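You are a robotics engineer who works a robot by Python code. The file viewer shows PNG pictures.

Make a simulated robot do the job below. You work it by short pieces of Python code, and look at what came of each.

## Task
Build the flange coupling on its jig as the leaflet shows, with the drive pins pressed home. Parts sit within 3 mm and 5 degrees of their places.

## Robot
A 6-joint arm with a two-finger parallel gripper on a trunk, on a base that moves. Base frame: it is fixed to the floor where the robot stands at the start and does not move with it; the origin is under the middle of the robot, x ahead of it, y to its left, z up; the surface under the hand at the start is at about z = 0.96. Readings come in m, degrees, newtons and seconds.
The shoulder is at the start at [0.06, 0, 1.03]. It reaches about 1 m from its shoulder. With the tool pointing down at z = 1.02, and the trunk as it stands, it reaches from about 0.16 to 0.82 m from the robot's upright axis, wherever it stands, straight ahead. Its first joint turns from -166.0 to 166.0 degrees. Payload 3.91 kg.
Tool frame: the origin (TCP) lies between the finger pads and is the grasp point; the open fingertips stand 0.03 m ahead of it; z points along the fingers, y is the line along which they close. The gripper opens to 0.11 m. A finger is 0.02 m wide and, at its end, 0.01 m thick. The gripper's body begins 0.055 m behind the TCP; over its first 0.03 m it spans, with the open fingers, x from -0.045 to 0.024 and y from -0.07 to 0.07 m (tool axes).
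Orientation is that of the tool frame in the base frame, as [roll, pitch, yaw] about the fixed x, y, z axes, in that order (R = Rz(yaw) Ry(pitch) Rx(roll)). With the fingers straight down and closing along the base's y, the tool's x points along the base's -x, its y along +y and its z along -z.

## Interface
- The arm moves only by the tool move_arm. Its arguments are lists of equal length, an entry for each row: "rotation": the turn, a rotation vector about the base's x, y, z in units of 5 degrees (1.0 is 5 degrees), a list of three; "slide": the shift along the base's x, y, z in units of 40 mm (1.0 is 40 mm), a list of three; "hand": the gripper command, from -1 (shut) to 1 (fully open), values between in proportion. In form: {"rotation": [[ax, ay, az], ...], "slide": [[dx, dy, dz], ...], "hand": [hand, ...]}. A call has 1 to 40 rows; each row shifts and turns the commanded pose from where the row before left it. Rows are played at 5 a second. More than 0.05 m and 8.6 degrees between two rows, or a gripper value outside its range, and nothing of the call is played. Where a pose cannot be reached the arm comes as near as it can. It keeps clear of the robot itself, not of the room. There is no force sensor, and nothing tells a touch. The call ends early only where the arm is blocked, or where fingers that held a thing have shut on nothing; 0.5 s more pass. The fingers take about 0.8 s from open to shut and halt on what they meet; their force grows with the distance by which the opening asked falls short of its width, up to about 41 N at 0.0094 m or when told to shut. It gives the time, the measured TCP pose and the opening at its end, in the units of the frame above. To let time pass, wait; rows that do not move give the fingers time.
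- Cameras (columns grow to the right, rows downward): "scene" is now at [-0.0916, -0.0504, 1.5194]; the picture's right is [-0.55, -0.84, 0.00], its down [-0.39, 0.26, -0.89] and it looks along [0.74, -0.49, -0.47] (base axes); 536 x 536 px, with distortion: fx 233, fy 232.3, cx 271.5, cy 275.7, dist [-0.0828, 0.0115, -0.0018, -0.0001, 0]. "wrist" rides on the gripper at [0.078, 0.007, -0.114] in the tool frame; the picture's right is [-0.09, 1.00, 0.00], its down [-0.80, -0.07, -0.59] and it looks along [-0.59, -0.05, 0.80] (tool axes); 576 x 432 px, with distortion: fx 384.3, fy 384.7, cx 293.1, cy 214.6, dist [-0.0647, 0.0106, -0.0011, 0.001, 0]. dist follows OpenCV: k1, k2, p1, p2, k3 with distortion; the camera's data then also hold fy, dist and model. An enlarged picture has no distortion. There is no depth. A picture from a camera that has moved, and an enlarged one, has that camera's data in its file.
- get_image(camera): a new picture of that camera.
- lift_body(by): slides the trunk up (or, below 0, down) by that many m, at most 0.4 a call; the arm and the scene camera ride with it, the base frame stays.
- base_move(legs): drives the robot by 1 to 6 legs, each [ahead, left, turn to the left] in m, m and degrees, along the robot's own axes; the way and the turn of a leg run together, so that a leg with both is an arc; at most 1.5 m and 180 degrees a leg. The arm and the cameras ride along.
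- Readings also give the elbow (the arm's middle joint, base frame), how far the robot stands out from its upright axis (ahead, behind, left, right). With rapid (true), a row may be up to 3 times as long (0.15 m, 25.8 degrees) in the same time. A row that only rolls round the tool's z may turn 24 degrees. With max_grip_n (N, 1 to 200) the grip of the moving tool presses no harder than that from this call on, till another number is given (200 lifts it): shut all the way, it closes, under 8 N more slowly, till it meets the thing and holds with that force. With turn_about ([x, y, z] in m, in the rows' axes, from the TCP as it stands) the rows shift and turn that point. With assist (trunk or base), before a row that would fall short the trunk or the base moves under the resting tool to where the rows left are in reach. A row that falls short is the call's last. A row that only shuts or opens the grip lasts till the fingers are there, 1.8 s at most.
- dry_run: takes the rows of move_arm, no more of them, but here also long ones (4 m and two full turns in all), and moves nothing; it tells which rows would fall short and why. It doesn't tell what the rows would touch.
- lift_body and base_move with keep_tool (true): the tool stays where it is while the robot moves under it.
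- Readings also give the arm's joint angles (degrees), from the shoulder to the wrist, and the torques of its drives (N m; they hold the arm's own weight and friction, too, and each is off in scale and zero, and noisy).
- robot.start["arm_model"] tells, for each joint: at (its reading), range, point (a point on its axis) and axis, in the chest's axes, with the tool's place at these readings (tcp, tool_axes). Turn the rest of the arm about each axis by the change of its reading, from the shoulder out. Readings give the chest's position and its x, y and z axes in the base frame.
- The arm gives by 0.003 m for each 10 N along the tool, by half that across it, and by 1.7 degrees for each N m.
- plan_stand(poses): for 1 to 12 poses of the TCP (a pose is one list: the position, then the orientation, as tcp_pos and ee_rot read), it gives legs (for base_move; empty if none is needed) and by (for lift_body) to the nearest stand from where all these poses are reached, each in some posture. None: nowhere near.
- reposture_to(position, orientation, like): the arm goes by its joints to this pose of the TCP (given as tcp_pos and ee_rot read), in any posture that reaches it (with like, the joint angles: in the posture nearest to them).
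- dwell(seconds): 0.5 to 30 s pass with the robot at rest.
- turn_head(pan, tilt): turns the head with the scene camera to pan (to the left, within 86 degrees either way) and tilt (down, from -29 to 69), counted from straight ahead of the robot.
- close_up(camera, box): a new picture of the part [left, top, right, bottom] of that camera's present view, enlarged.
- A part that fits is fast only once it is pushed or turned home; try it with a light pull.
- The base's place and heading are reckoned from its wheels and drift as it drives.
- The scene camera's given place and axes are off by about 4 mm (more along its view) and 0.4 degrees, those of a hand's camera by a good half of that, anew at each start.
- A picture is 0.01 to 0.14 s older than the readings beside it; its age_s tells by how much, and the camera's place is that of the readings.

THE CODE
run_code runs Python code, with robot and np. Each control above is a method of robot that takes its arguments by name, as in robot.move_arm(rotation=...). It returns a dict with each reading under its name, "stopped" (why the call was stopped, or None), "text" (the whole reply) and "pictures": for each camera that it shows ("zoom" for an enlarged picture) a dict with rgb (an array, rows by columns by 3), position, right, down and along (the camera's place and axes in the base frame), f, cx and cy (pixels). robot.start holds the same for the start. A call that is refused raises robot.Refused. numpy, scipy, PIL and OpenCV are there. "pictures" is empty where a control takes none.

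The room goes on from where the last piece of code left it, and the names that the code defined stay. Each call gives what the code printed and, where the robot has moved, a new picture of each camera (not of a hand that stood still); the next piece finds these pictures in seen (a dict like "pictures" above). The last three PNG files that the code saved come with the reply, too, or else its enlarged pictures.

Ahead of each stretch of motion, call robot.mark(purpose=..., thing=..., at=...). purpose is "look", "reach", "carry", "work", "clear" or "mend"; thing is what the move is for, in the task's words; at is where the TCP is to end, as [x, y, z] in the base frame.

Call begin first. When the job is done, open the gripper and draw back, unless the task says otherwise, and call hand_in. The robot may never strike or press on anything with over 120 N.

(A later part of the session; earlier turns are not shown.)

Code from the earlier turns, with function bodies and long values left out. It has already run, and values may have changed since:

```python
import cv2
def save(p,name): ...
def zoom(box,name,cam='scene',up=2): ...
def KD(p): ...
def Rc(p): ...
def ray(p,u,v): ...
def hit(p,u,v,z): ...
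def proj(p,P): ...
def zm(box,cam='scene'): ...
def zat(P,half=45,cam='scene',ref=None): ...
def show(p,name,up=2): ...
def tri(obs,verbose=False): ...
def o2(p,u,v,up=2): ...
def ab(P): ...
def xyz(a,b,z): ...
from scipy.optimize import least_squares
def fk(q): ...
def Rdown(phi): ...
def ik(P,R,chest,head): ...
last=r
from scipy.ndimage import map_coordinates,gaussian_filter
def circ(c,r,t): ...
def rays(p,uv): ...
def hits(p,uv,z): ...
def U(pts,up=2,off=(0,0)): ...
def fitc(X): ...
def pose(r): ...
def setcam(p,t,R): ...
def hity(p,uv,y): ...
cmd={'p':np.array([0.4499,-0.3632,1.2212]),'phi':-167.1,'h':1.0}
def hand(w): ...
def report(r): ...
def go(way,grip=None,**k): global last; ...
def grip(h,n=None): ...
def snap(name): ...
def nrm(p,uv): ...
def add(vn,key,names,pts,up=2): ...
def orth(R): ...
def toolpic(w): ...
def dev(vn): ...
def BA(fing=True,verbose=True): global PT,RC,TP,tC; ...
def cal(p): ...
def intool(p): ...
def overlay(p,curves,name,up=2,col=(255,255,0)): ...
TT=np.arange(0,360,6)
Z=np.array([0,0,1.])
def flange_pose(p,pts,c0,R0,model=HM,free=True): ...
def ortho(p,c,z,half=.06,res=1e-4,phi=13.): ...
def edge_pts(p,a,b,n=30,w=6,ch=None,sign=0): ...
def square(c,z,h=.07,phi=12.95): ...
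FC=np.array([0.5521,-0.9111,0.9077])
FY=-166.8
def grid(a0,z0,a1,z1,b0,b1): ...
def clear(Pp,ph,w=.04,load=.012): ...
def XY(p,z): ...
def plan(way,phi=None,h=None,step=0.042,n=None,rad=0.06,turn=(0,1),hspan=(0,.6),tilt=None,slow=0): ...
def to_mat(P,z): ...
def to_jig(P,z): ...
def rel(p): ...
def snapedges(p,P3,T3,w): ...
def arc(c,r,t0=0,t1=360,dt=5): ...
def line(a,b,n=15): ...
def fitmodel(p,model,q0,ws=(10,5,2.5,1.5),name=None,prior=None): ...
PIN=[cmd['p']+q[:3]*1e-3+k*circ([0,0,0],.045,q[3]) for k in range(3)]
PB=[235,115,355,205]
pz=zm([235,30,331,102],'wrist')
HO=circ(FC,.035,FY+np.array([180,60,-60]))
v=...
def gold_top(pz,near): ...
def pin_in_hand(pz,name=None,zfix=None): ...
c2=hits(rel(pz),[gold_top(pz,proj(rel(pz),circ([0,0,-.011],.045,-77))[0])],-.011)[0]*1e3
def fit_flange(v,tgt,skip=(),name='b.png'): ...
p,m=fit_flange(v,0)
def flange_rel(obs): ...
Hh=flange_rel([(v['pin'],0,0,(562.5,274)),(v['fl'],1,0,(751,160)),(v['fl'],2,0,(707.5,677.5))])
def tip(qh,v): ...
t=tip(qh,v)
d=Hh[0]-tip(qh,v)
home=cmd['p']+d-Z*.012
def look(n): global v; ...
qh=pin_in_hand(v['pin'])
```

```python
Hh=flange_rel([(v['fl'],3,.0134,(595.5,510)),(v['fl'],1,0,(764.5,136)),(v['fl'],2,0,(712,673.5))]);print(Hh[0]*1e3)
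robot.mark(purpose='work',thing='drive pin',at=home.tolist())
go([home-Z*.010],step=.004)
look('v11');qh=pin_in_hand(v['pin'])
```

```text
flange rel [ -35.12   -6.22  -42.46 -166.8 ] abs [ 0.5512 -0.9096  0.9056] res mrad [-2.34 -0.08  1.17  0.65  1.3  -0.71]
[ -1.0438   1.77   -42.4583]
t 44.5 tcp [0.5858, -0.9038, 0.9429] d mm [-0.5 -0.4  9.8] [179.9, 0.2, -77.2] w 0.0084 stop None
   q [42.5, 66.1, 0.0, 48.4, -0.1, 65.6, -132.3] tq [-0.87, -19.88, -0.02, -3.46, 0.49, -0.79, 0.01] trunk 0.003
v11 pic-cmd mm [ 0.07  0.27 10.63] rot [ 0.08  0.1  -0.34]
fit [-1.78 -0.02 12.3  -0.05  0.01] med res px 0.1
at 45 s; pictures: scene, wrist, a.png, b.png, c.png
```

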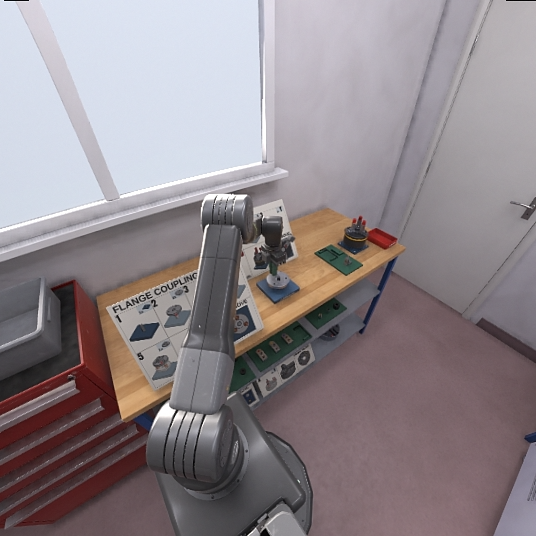

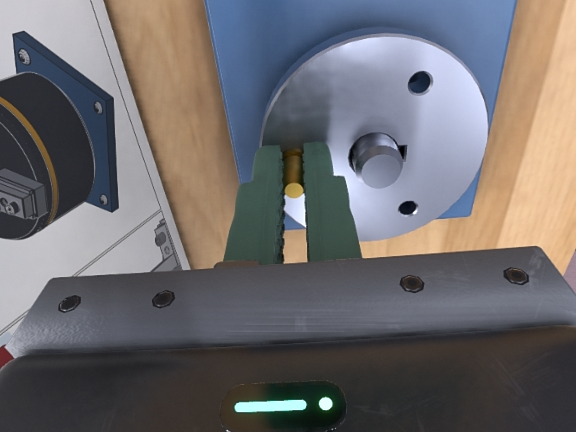

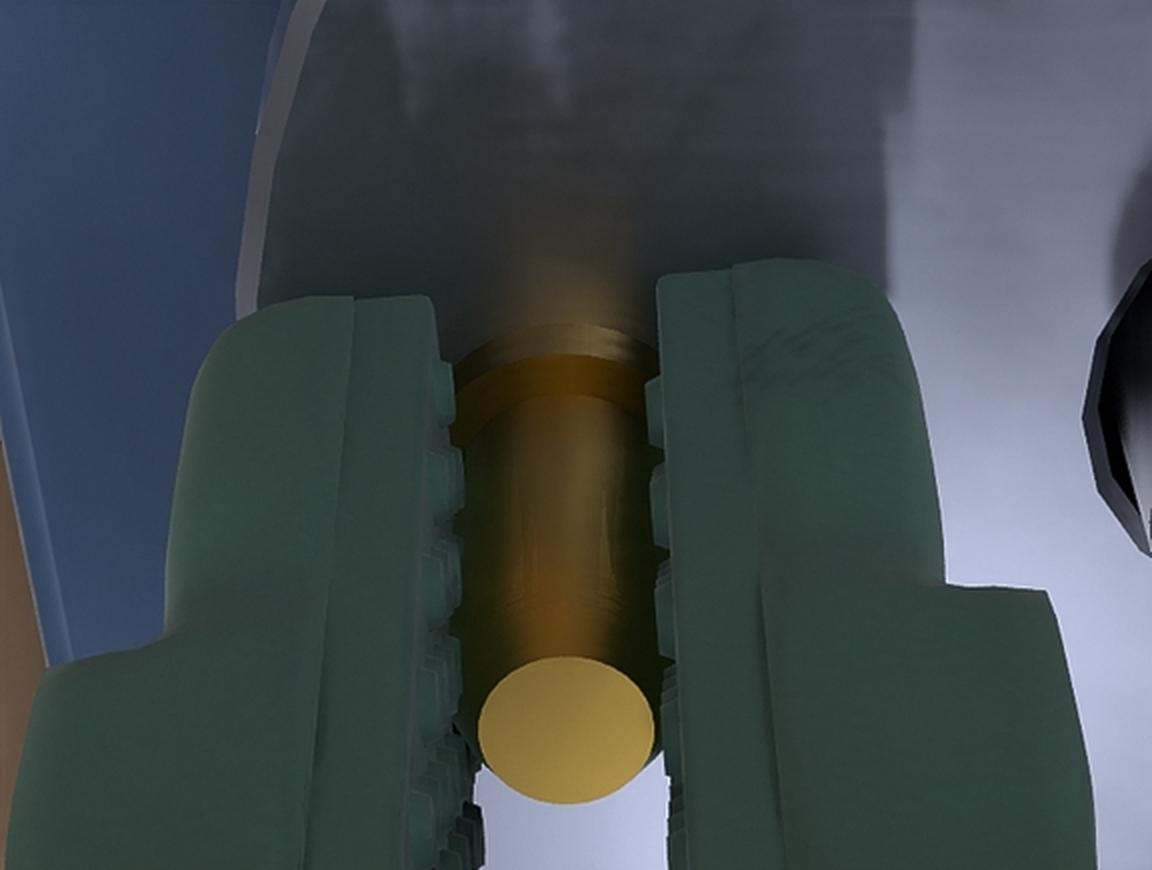

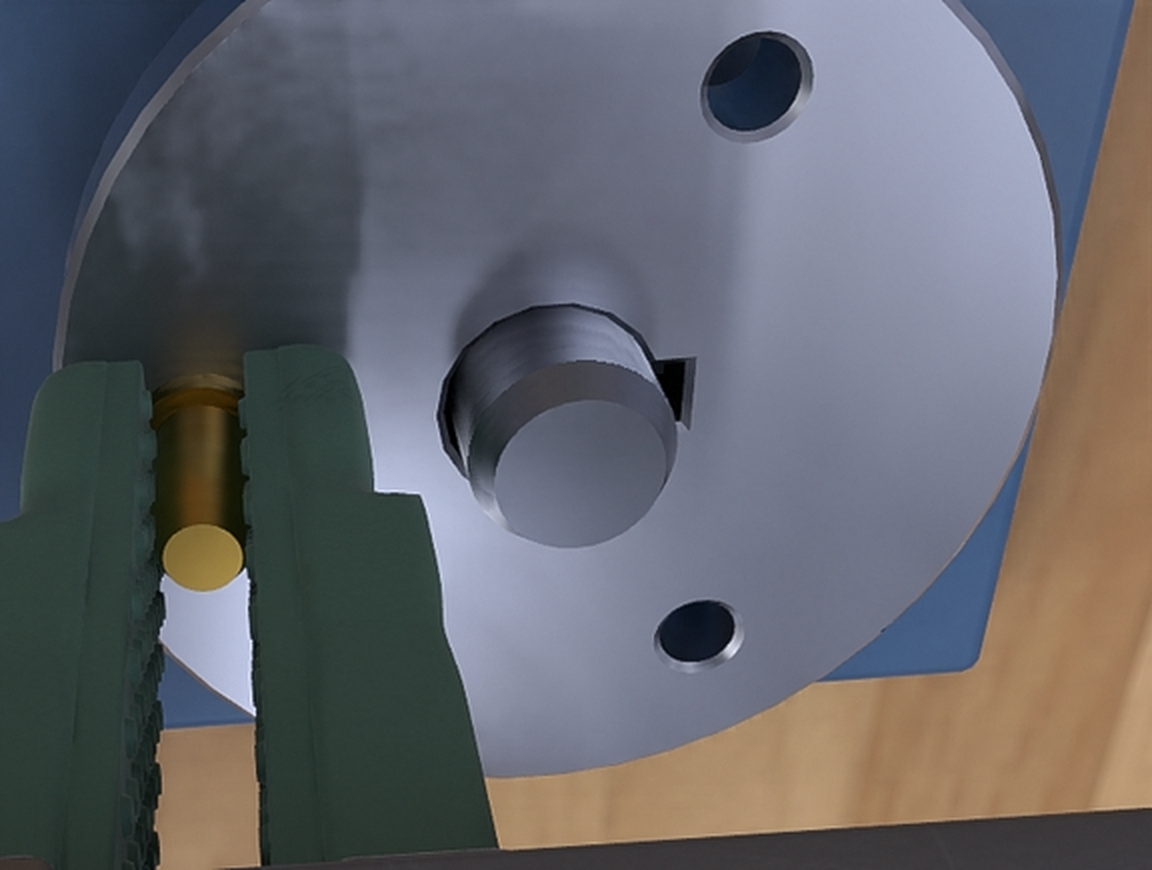

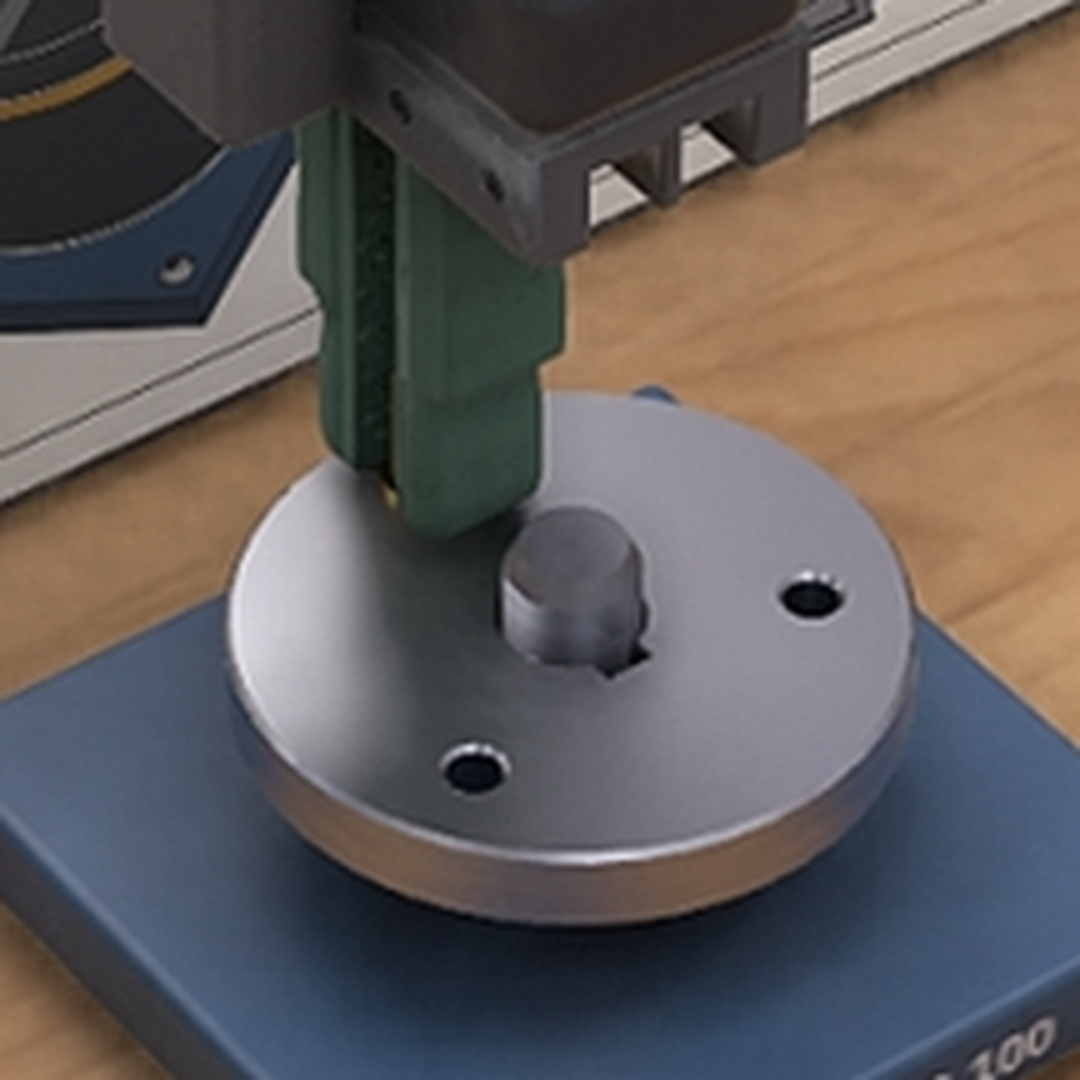

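```python
Hh=flange_rel([(v['fl'],1,0,(756.5,86.5)),(v['fl'],2,0,(699,636.5))]);print(Hh[0]*1e3,tip(qh,v)*1e3+Z*12)
go([home+Z*.002],step=.005)
look('v12');qh=pin_in_hand(v['pin'])
```

```text
flange rel [ -34.46   -6.43  -34.86 -166.81] abs [ 0.5518 -0.9098  0.8982] res mrad [0. 0. 0. 0.]
[ -0.3845   1.5564 -34.8567] [ -0.479    1.8942 -35.2942]
t 45.5 tcp [0.5858, -0.9039, 0.943] d mm [-0.5 -0.5 -2.1] [179.8, 0.3, -77.3] w 0.0084 stop None
   q [42.5, 65.7, 0.0, 48.9, 0.0, 65.5, -132.3] tq [-3.0, -35.85, -0.15, -9.93, -0.82, -0.27, 0.05] trunk 0.003
v12 pic-cmd mm [ 0.1   0.17 -1.32] rot [ 0.17  0.22 -0.39]
fit [-1.79 -0.02 12.31 -0.05  0.01] med res px 0.1
at 46 s; pictures: scene, wrist, a.png, b.png, c.png
```

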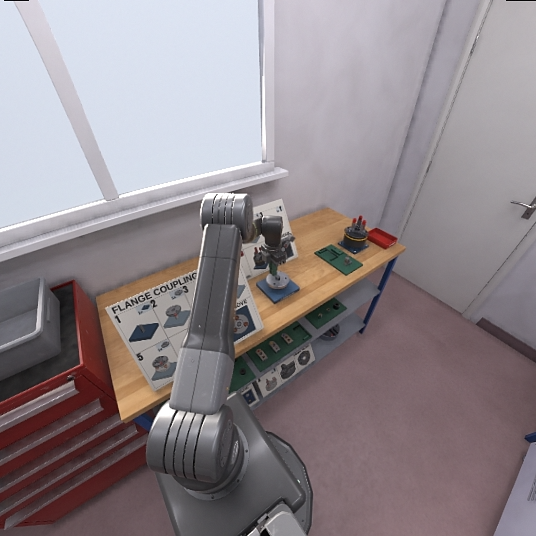

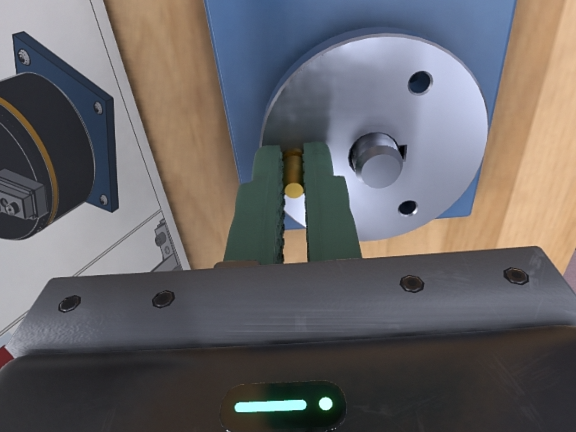

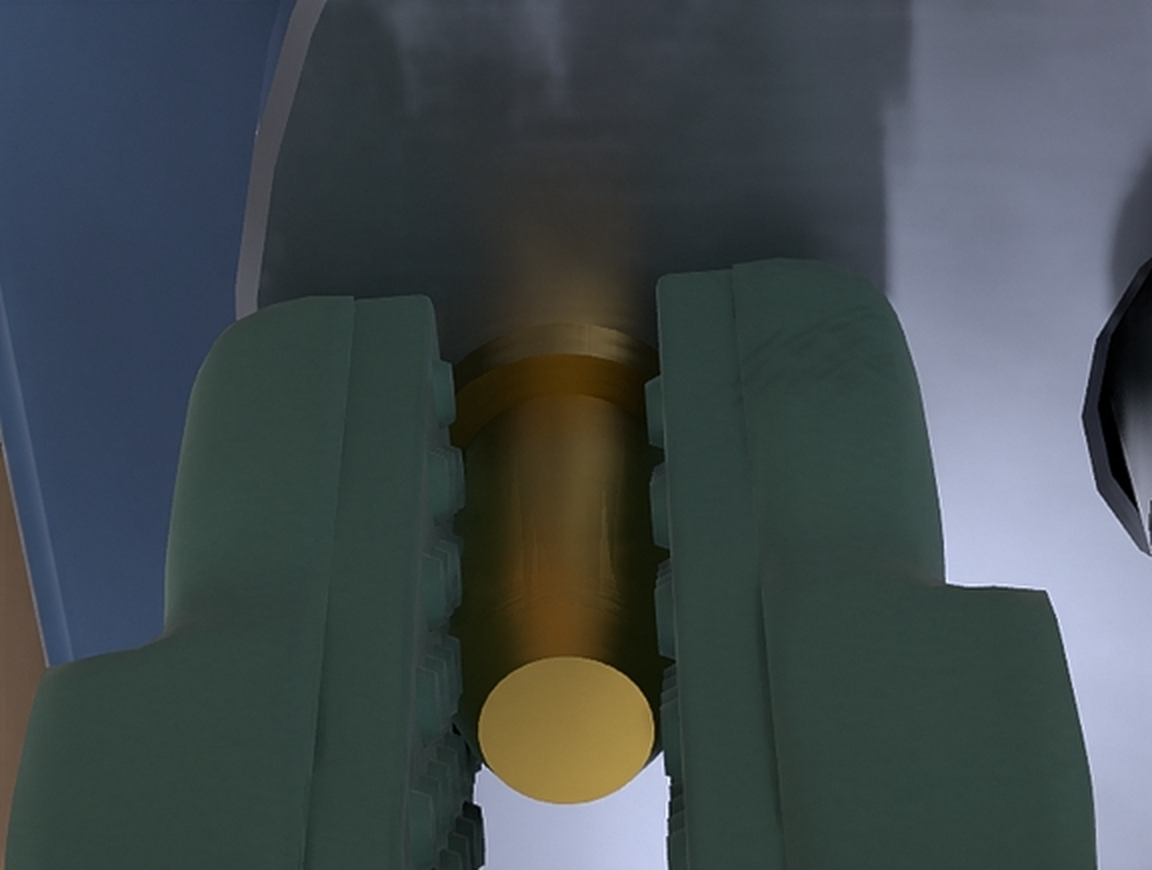

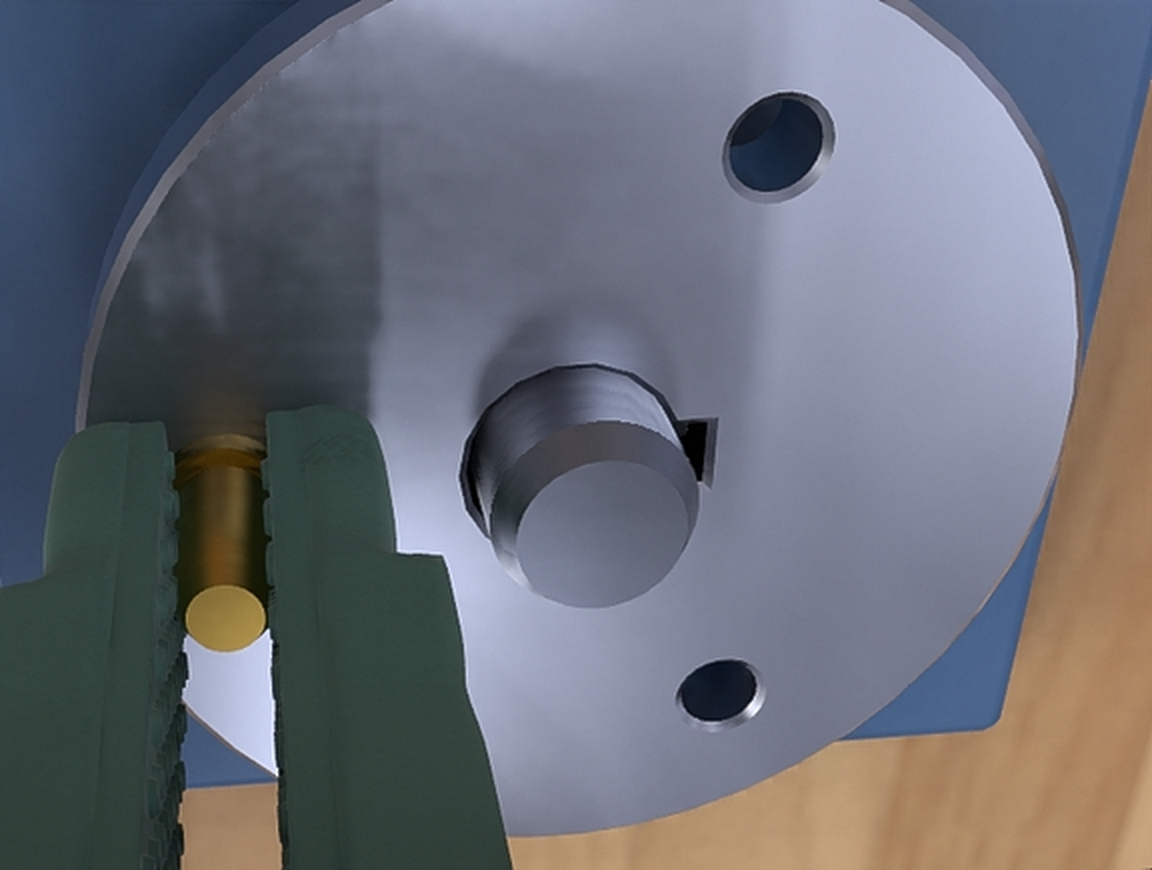

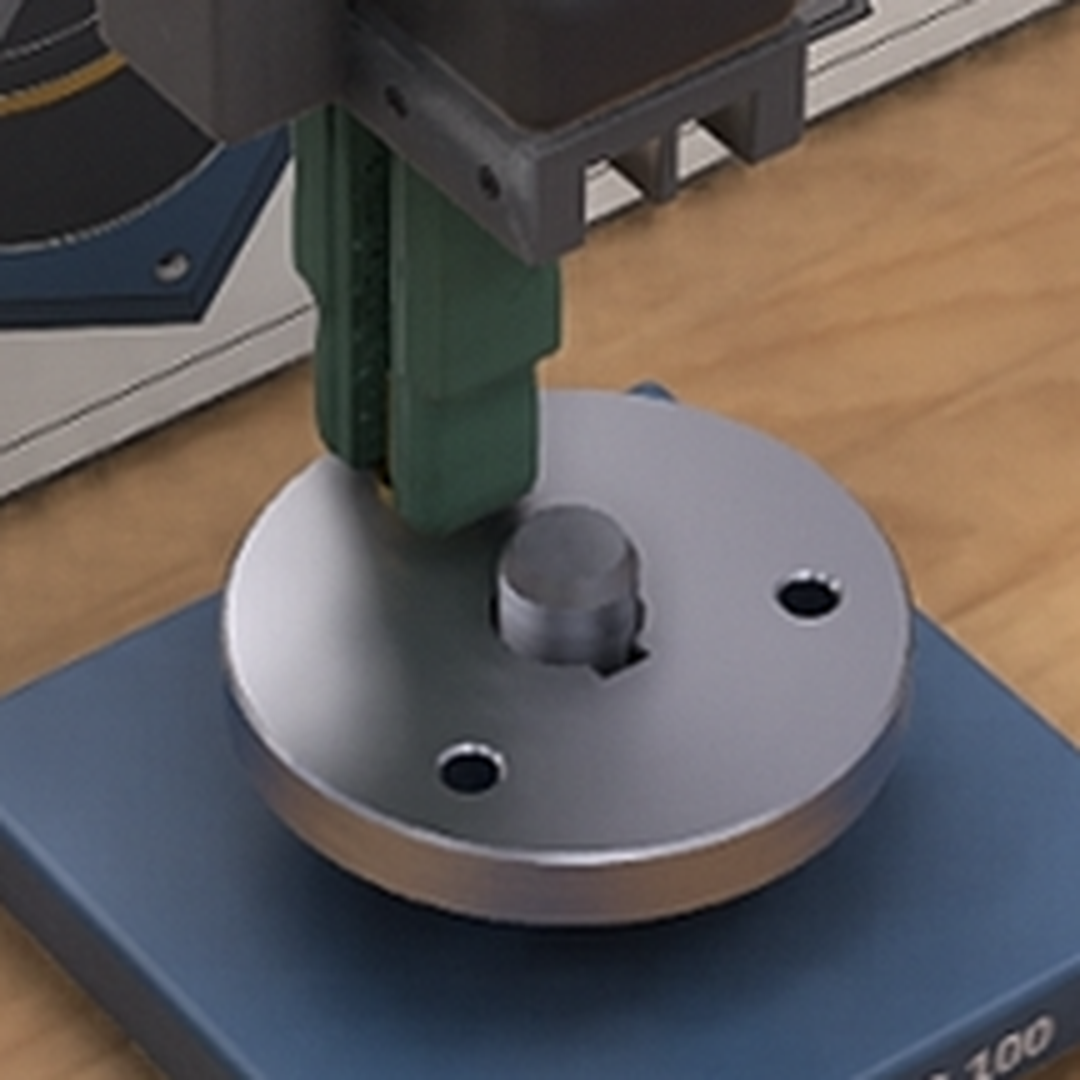

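```python
def travel(way,w=.036,load=.012,**kw):
    rows,Pp,ph,h=plan(way,**kw);g=clear(Pp,ph,w=w,load=load);assert g[0]>.02 and g[1]>.062
    return go(way,**kw)
def pin_on_block(v,name='a.png'):
    v['pin']=zm(PB2,'wrist');p=rel(v['pin']);c=hits(p,[gold_top(p,proj(p,[0,0,-.051])[0])],-.051)[0]*1e3
    return fitmodel(p,lambda q:[arc(q*1e-3,.00362),arc(q*1e-3-Z*.02005,.00702,-187,33,3)],c,ws=(6,3,1.5),name=name)
PB2=[246,92,342,164]
robot.mark(purpose='clear',thing='drive pin',at=XY(home,1.0).tolist())
grip(hand(.028))
robot.mark(purpose='reach',thing='drive pin',at=XY(PIN[1],.905).tolist())
travel(to_mat(PT['p2'],.945),slow=.02)
v=snap('v13');dev('v13');q=pin_on_block(v);print(cmd['p']+q*1e-3,PIN[1],PT['p2'])
v['sj']=zm([234,230,323,319]);show(v['sj']['rgb'][170:386,150:366],'c.png',5)
```

```text
t 46.3 tcp [0.5861, -0.9019, 0.9454] d mm [-0.2  1.5  0.3] [179.7, 0.3, -77.2] w 0.0282 stop None
   q [42.4, 65.6, 0.0, 48.7, -0.1, 65.9, -132.2] tq [0.02, -31.67, 0.11, -8.21, -0.82, 0.04, 0.0] trunk 0.003
rows 24 hand gap 0.026 at 20 forearm axis gap 0.089 at 24
t 52.1 tcp [0.5473, -0.3664, 0.9448] d mm [ 0.1 -2.1 -0.2] [179.7, 0.3, -77.2] w 0.0282 stop None
   q [-9.6, 51.2, 0.0, 81.2, 0.3, 47.7, -80.5] tq [-0.1, -25.79, -0.78, -6.13, -0.74, 0.03, -0.1] trunk 0.003
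v13 pic-cmd mm [-0.63 -2.51  0.06] rot [ 0.08  0.27 -0.28]
fit [ -0.78   1.89 -51.21] med res px 0.1
[ 0.5465 -0.3624  0.8938] [ 0.5467 -0.3658  0.8943] [ 0.5472 -0.3643  0.8936]
at 52 s; pictures: scene, wrist, a.png, c.png
```

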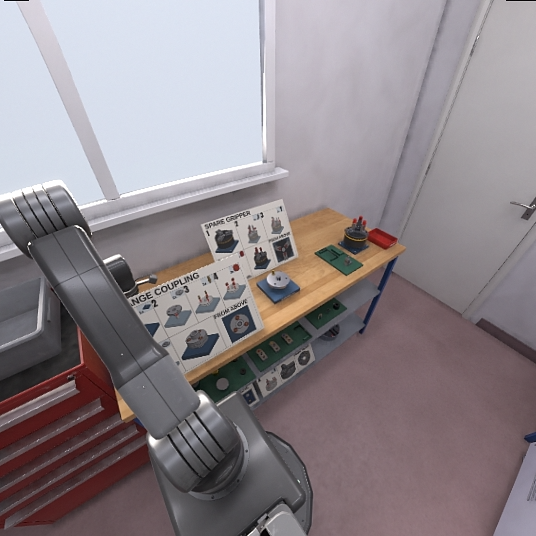

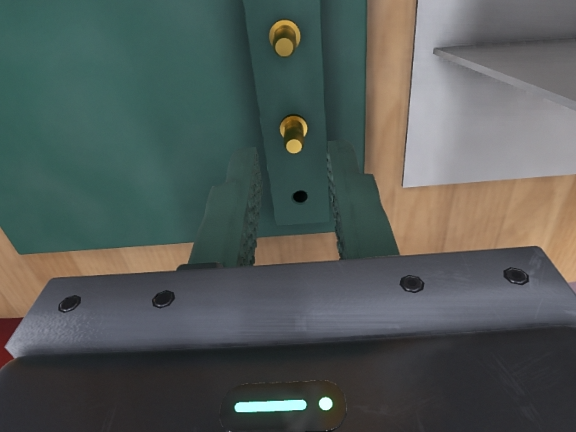

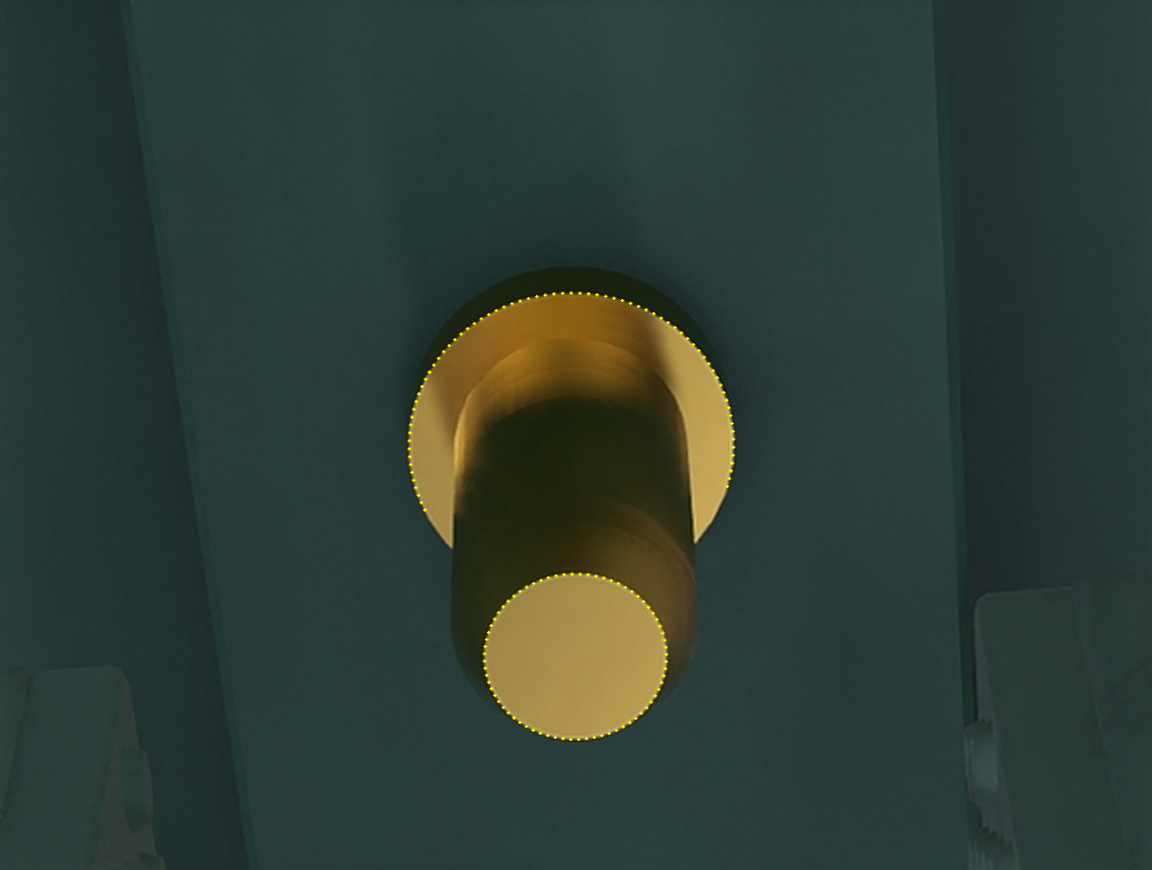

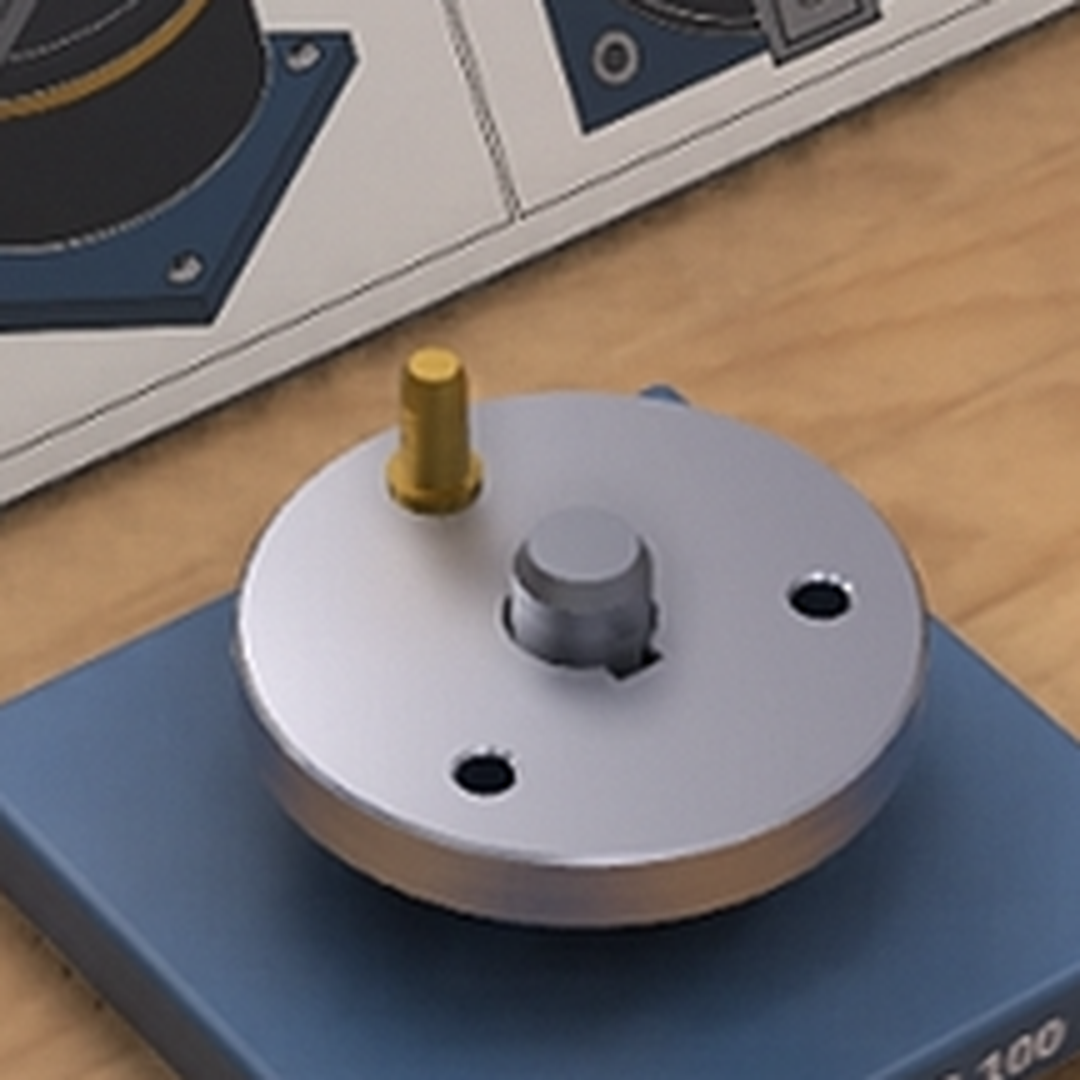

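```python
go([[.5465,-.3638,.905]],step=.014,tilt=(-.08,-.22));grip(-1)
v=snap('v14');dev('v14');v['pin']=zm(PB,'wrist');qh=pin_in_hand(v['pin'],'a.png')
assert .007<last['grip_width']<.0105 and abs(qh[0])<4 and abs(qh[3])<.6
FC=np.array([0.5515,-0.9098,0.9079]);HO=circ(FC,.035,FY+np.array([180,60,-60]))
robot.mark(purpose='carry',thing='drive pin',at=XY(HO[2],.942).tolist())
t=HO[2]-tip(qh,v)
travel(to_jig(t,t[2]+.006),w=.01,slow=.03)
look('v15');qh=pin_in_hand(v['pin'],'a.png')
```

```text
t 53.4 tcp [0.5445, -0.3654, 0.9041] d mm [-2.  -1.6 -0.9] [-179.5, 0.2, -77.2] w 0.0282 stop None
   q [-9.8, 55.1, 0.0, 82.2, 0.3, 42.2, -80.3] tq [-1.09, -26.8, 0.16, -5.46, -0.78, -0.15, 0.06] trunk 0.003
t 53.9 tcp [0.5453, -0.363, 0.9043] d mm [-1.2  0.8 -0.7] [-179.5, 0.2, -77.2] w 0.0124 stop None
   q [-9.8, 55.2, 0.0, 82.0, 0.3, 42.4, -80.3] tq [-0.78, -26.52, -0.14, -5.14, -0.55, 0.06, -0.08] trunk 0.003
v14 pic-cmd mm [-1.1  -0.71  0.14] rot [ 0.28 -0.24 -0.26]
fit [-0.59  1.73 11.16  0.13 -1.5 ] med res px 0.31
Traceback (most recent call last):
  File "code40", line 3, in <module>
    assert .007<last['grip_width']<.0105 and abs(qh[0])<4 and abs(qh[3])<.6
           ^^^^^^^^^^^^^^^^^^^^^^^^^^^^^^^^^^^^^^^^^^^^^^^^^^^^^^^^^^^^^^^^
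AssertionError
at 54 s; pictures: scene, wrist, a.png
```

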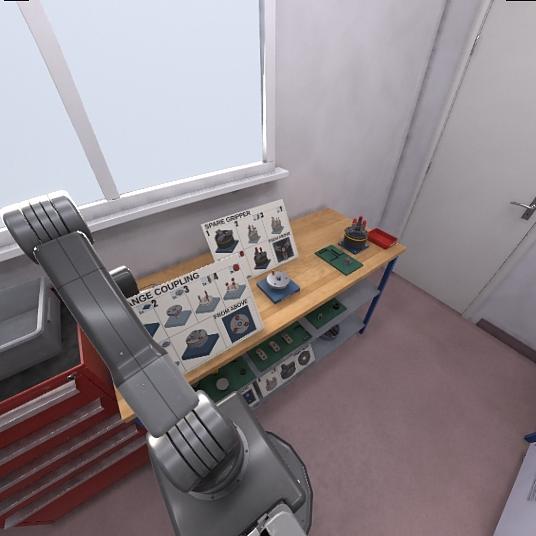

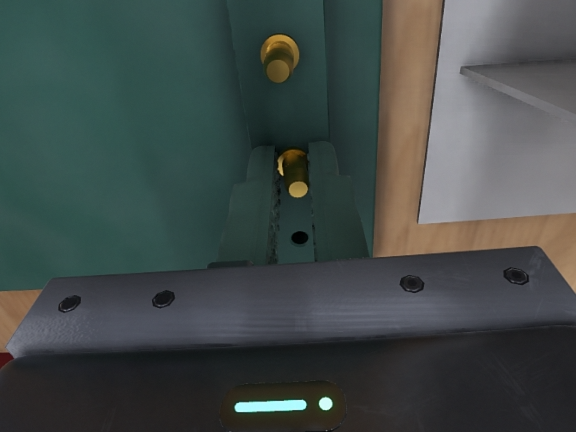

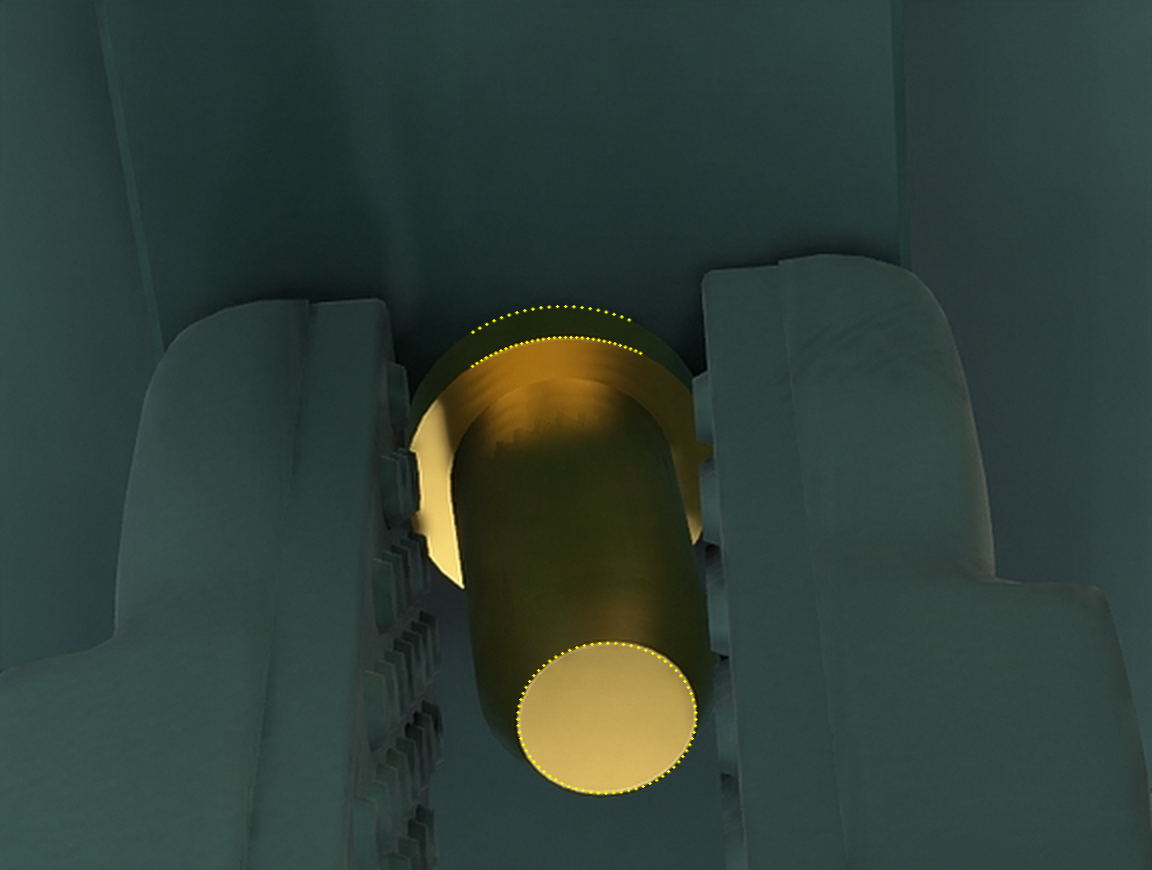

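```python
robot.mark(purpose='mend',thing='drive pin',at=(cmd['p']+Z*.002).tolist())
grip(hand(.021));go([cmd['p']+[0,0,.002]],n=1,tilt=(-.1,.1));grip(-1)
v=snap('v14');dev('v14');v['pin']=zm(PB,'wrist');qh=pin_in_hand(v['pin'],'a.png')
```

```text
t 54.7 tcp [0.5445, -0.3644, 0.9029] d mm [-2.  -0.6 -2.1] [-179.6, 0.2, -77.2] w 0.0214 stop None
   q [-9.8, 55.3, 0.0, 82.1, 0.3, 42.3, -80.2] tq [-0.27, -26.94, -0.24, -6.06, -0.74, 0.12, 0.03] trunk 0.003
t 55.3 tcp [0.5444, -0.365, 0.9061] d mm [-2.1 -1.2 -0.9] [-179.6, 0.2, -77.2] w 0.0214 stop None
   q [-9.8, 54.9, 0.0, 82.1, 0.2, 42.6, -80.2] tq [-0.34, -26.58, 0.21, -5.29, -0.67, 0.09, -0.04] trunk 0.003
t 56.1 tcp [0.5449, -0.3649, 0.9061] d mm [-1.6 -1.1 -0.9] [-179.6, 0.2, -77.2] w 0.0085 stop None
   q [-9.8, 54.9, 0.0, 82.1, 0.2, 42.6, -80.2] tq [-0.19, -26.48, 0.68, -4.51, -0.67, 0.22, 0.1] trunk 0.003
v14 pic-cmd mm [-1.59 -0.36 -0.88] rot [ 0.26 -0.21 -0.24]
fit [ 0.26  0.05 12.53  0.06 -0.12] med res px 0.1
at 56 s; pictures: scene, wrist, a.png
```

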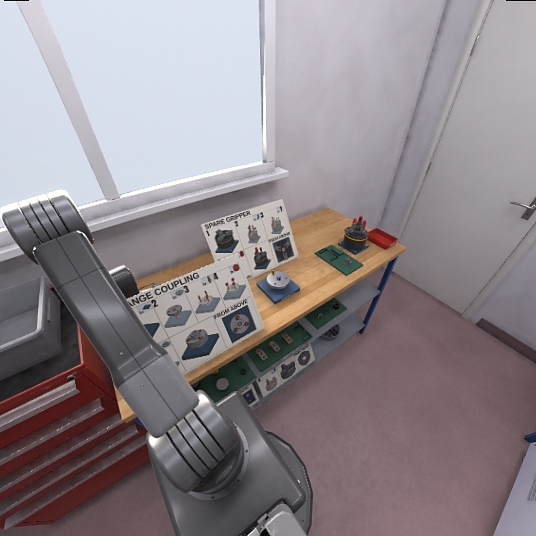

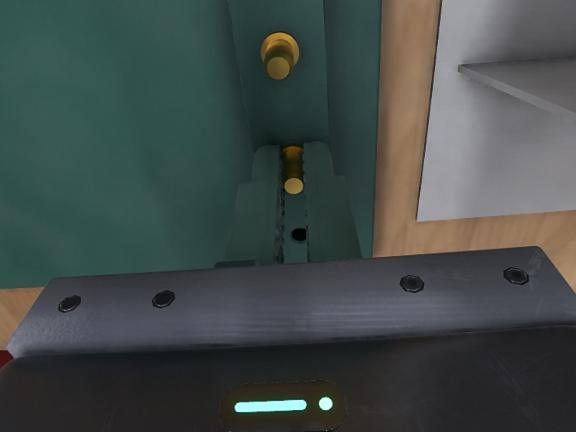

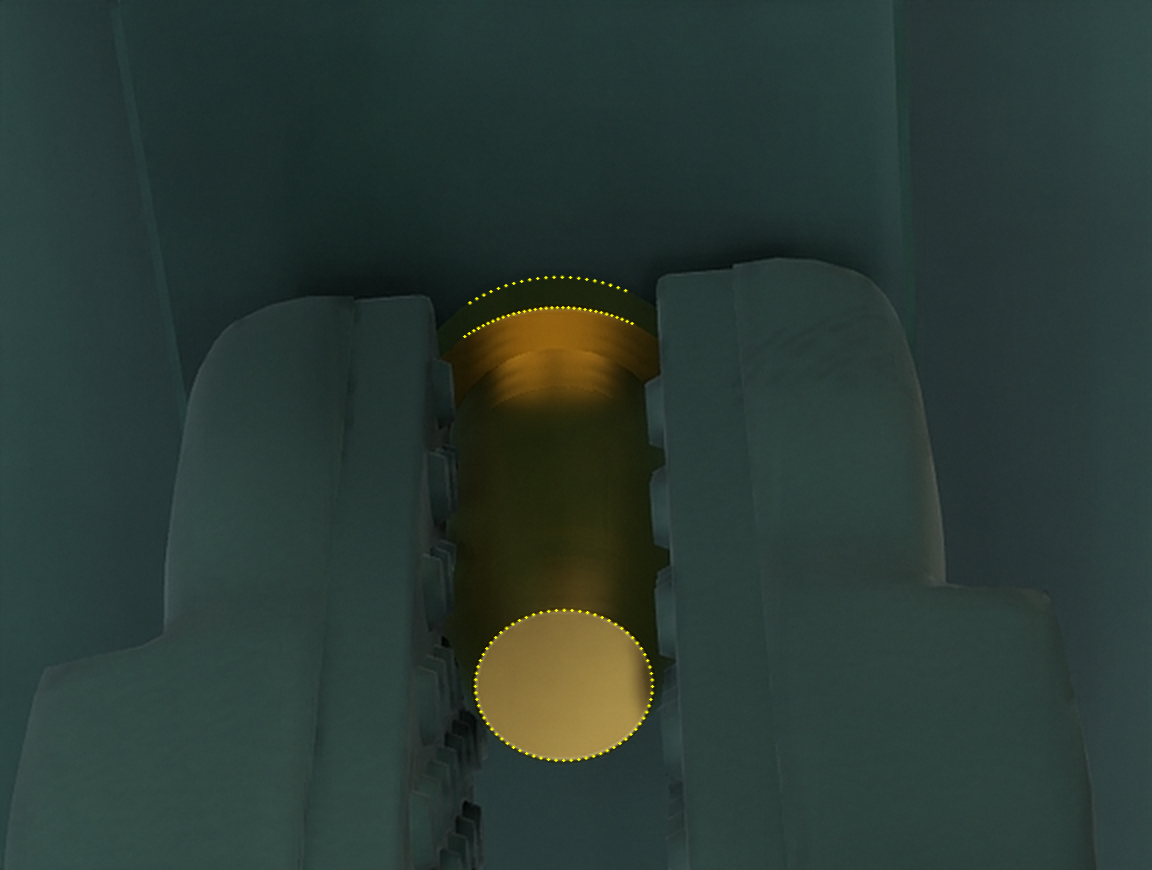

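```python
FC=np.array([0.5515,-0.9098,0.9079]);HO=circ(FC,.035,FY+np.array([180,60,-60]))
robot.mark(purpose='carry',thing='drive pin',at=XY(HO[2],.943).tolist())
t=HO[2]-tip(qh,v)
travel(to_jig(t,t[2]+.006),w=.01,slow=.03)
look('v15');qh=pin_in_hand(v['pin'],'a.png')
```

```text
rows 25 hand gap 0.025 at 5 forearm axis gap 0.066 at 0
t 62.1 tcp [0.5271, -0.8859, 0.9609] d mm [-0.  -1.7 -0.5] [179.9, 0.1, -77.2] w 0.0085 stop None
   q [43.7, 57.6, 0.0, 63.4, 0.0, 59.1, -133.5] tq [-0.79, -29.98, -0.39, -7.5, -1.06, 0.04, 0.01] trunk 0.003
v15 pic-cmd mm [-0.5  -1.85  0.05] rot [-0.02  0.09 -0.25]
fit [-0.36  0.37  9.32 -0.73 -1.33] med res px 0.84
at 62 s; pictures: scene, wrist, b.png, c.png, a.png
```

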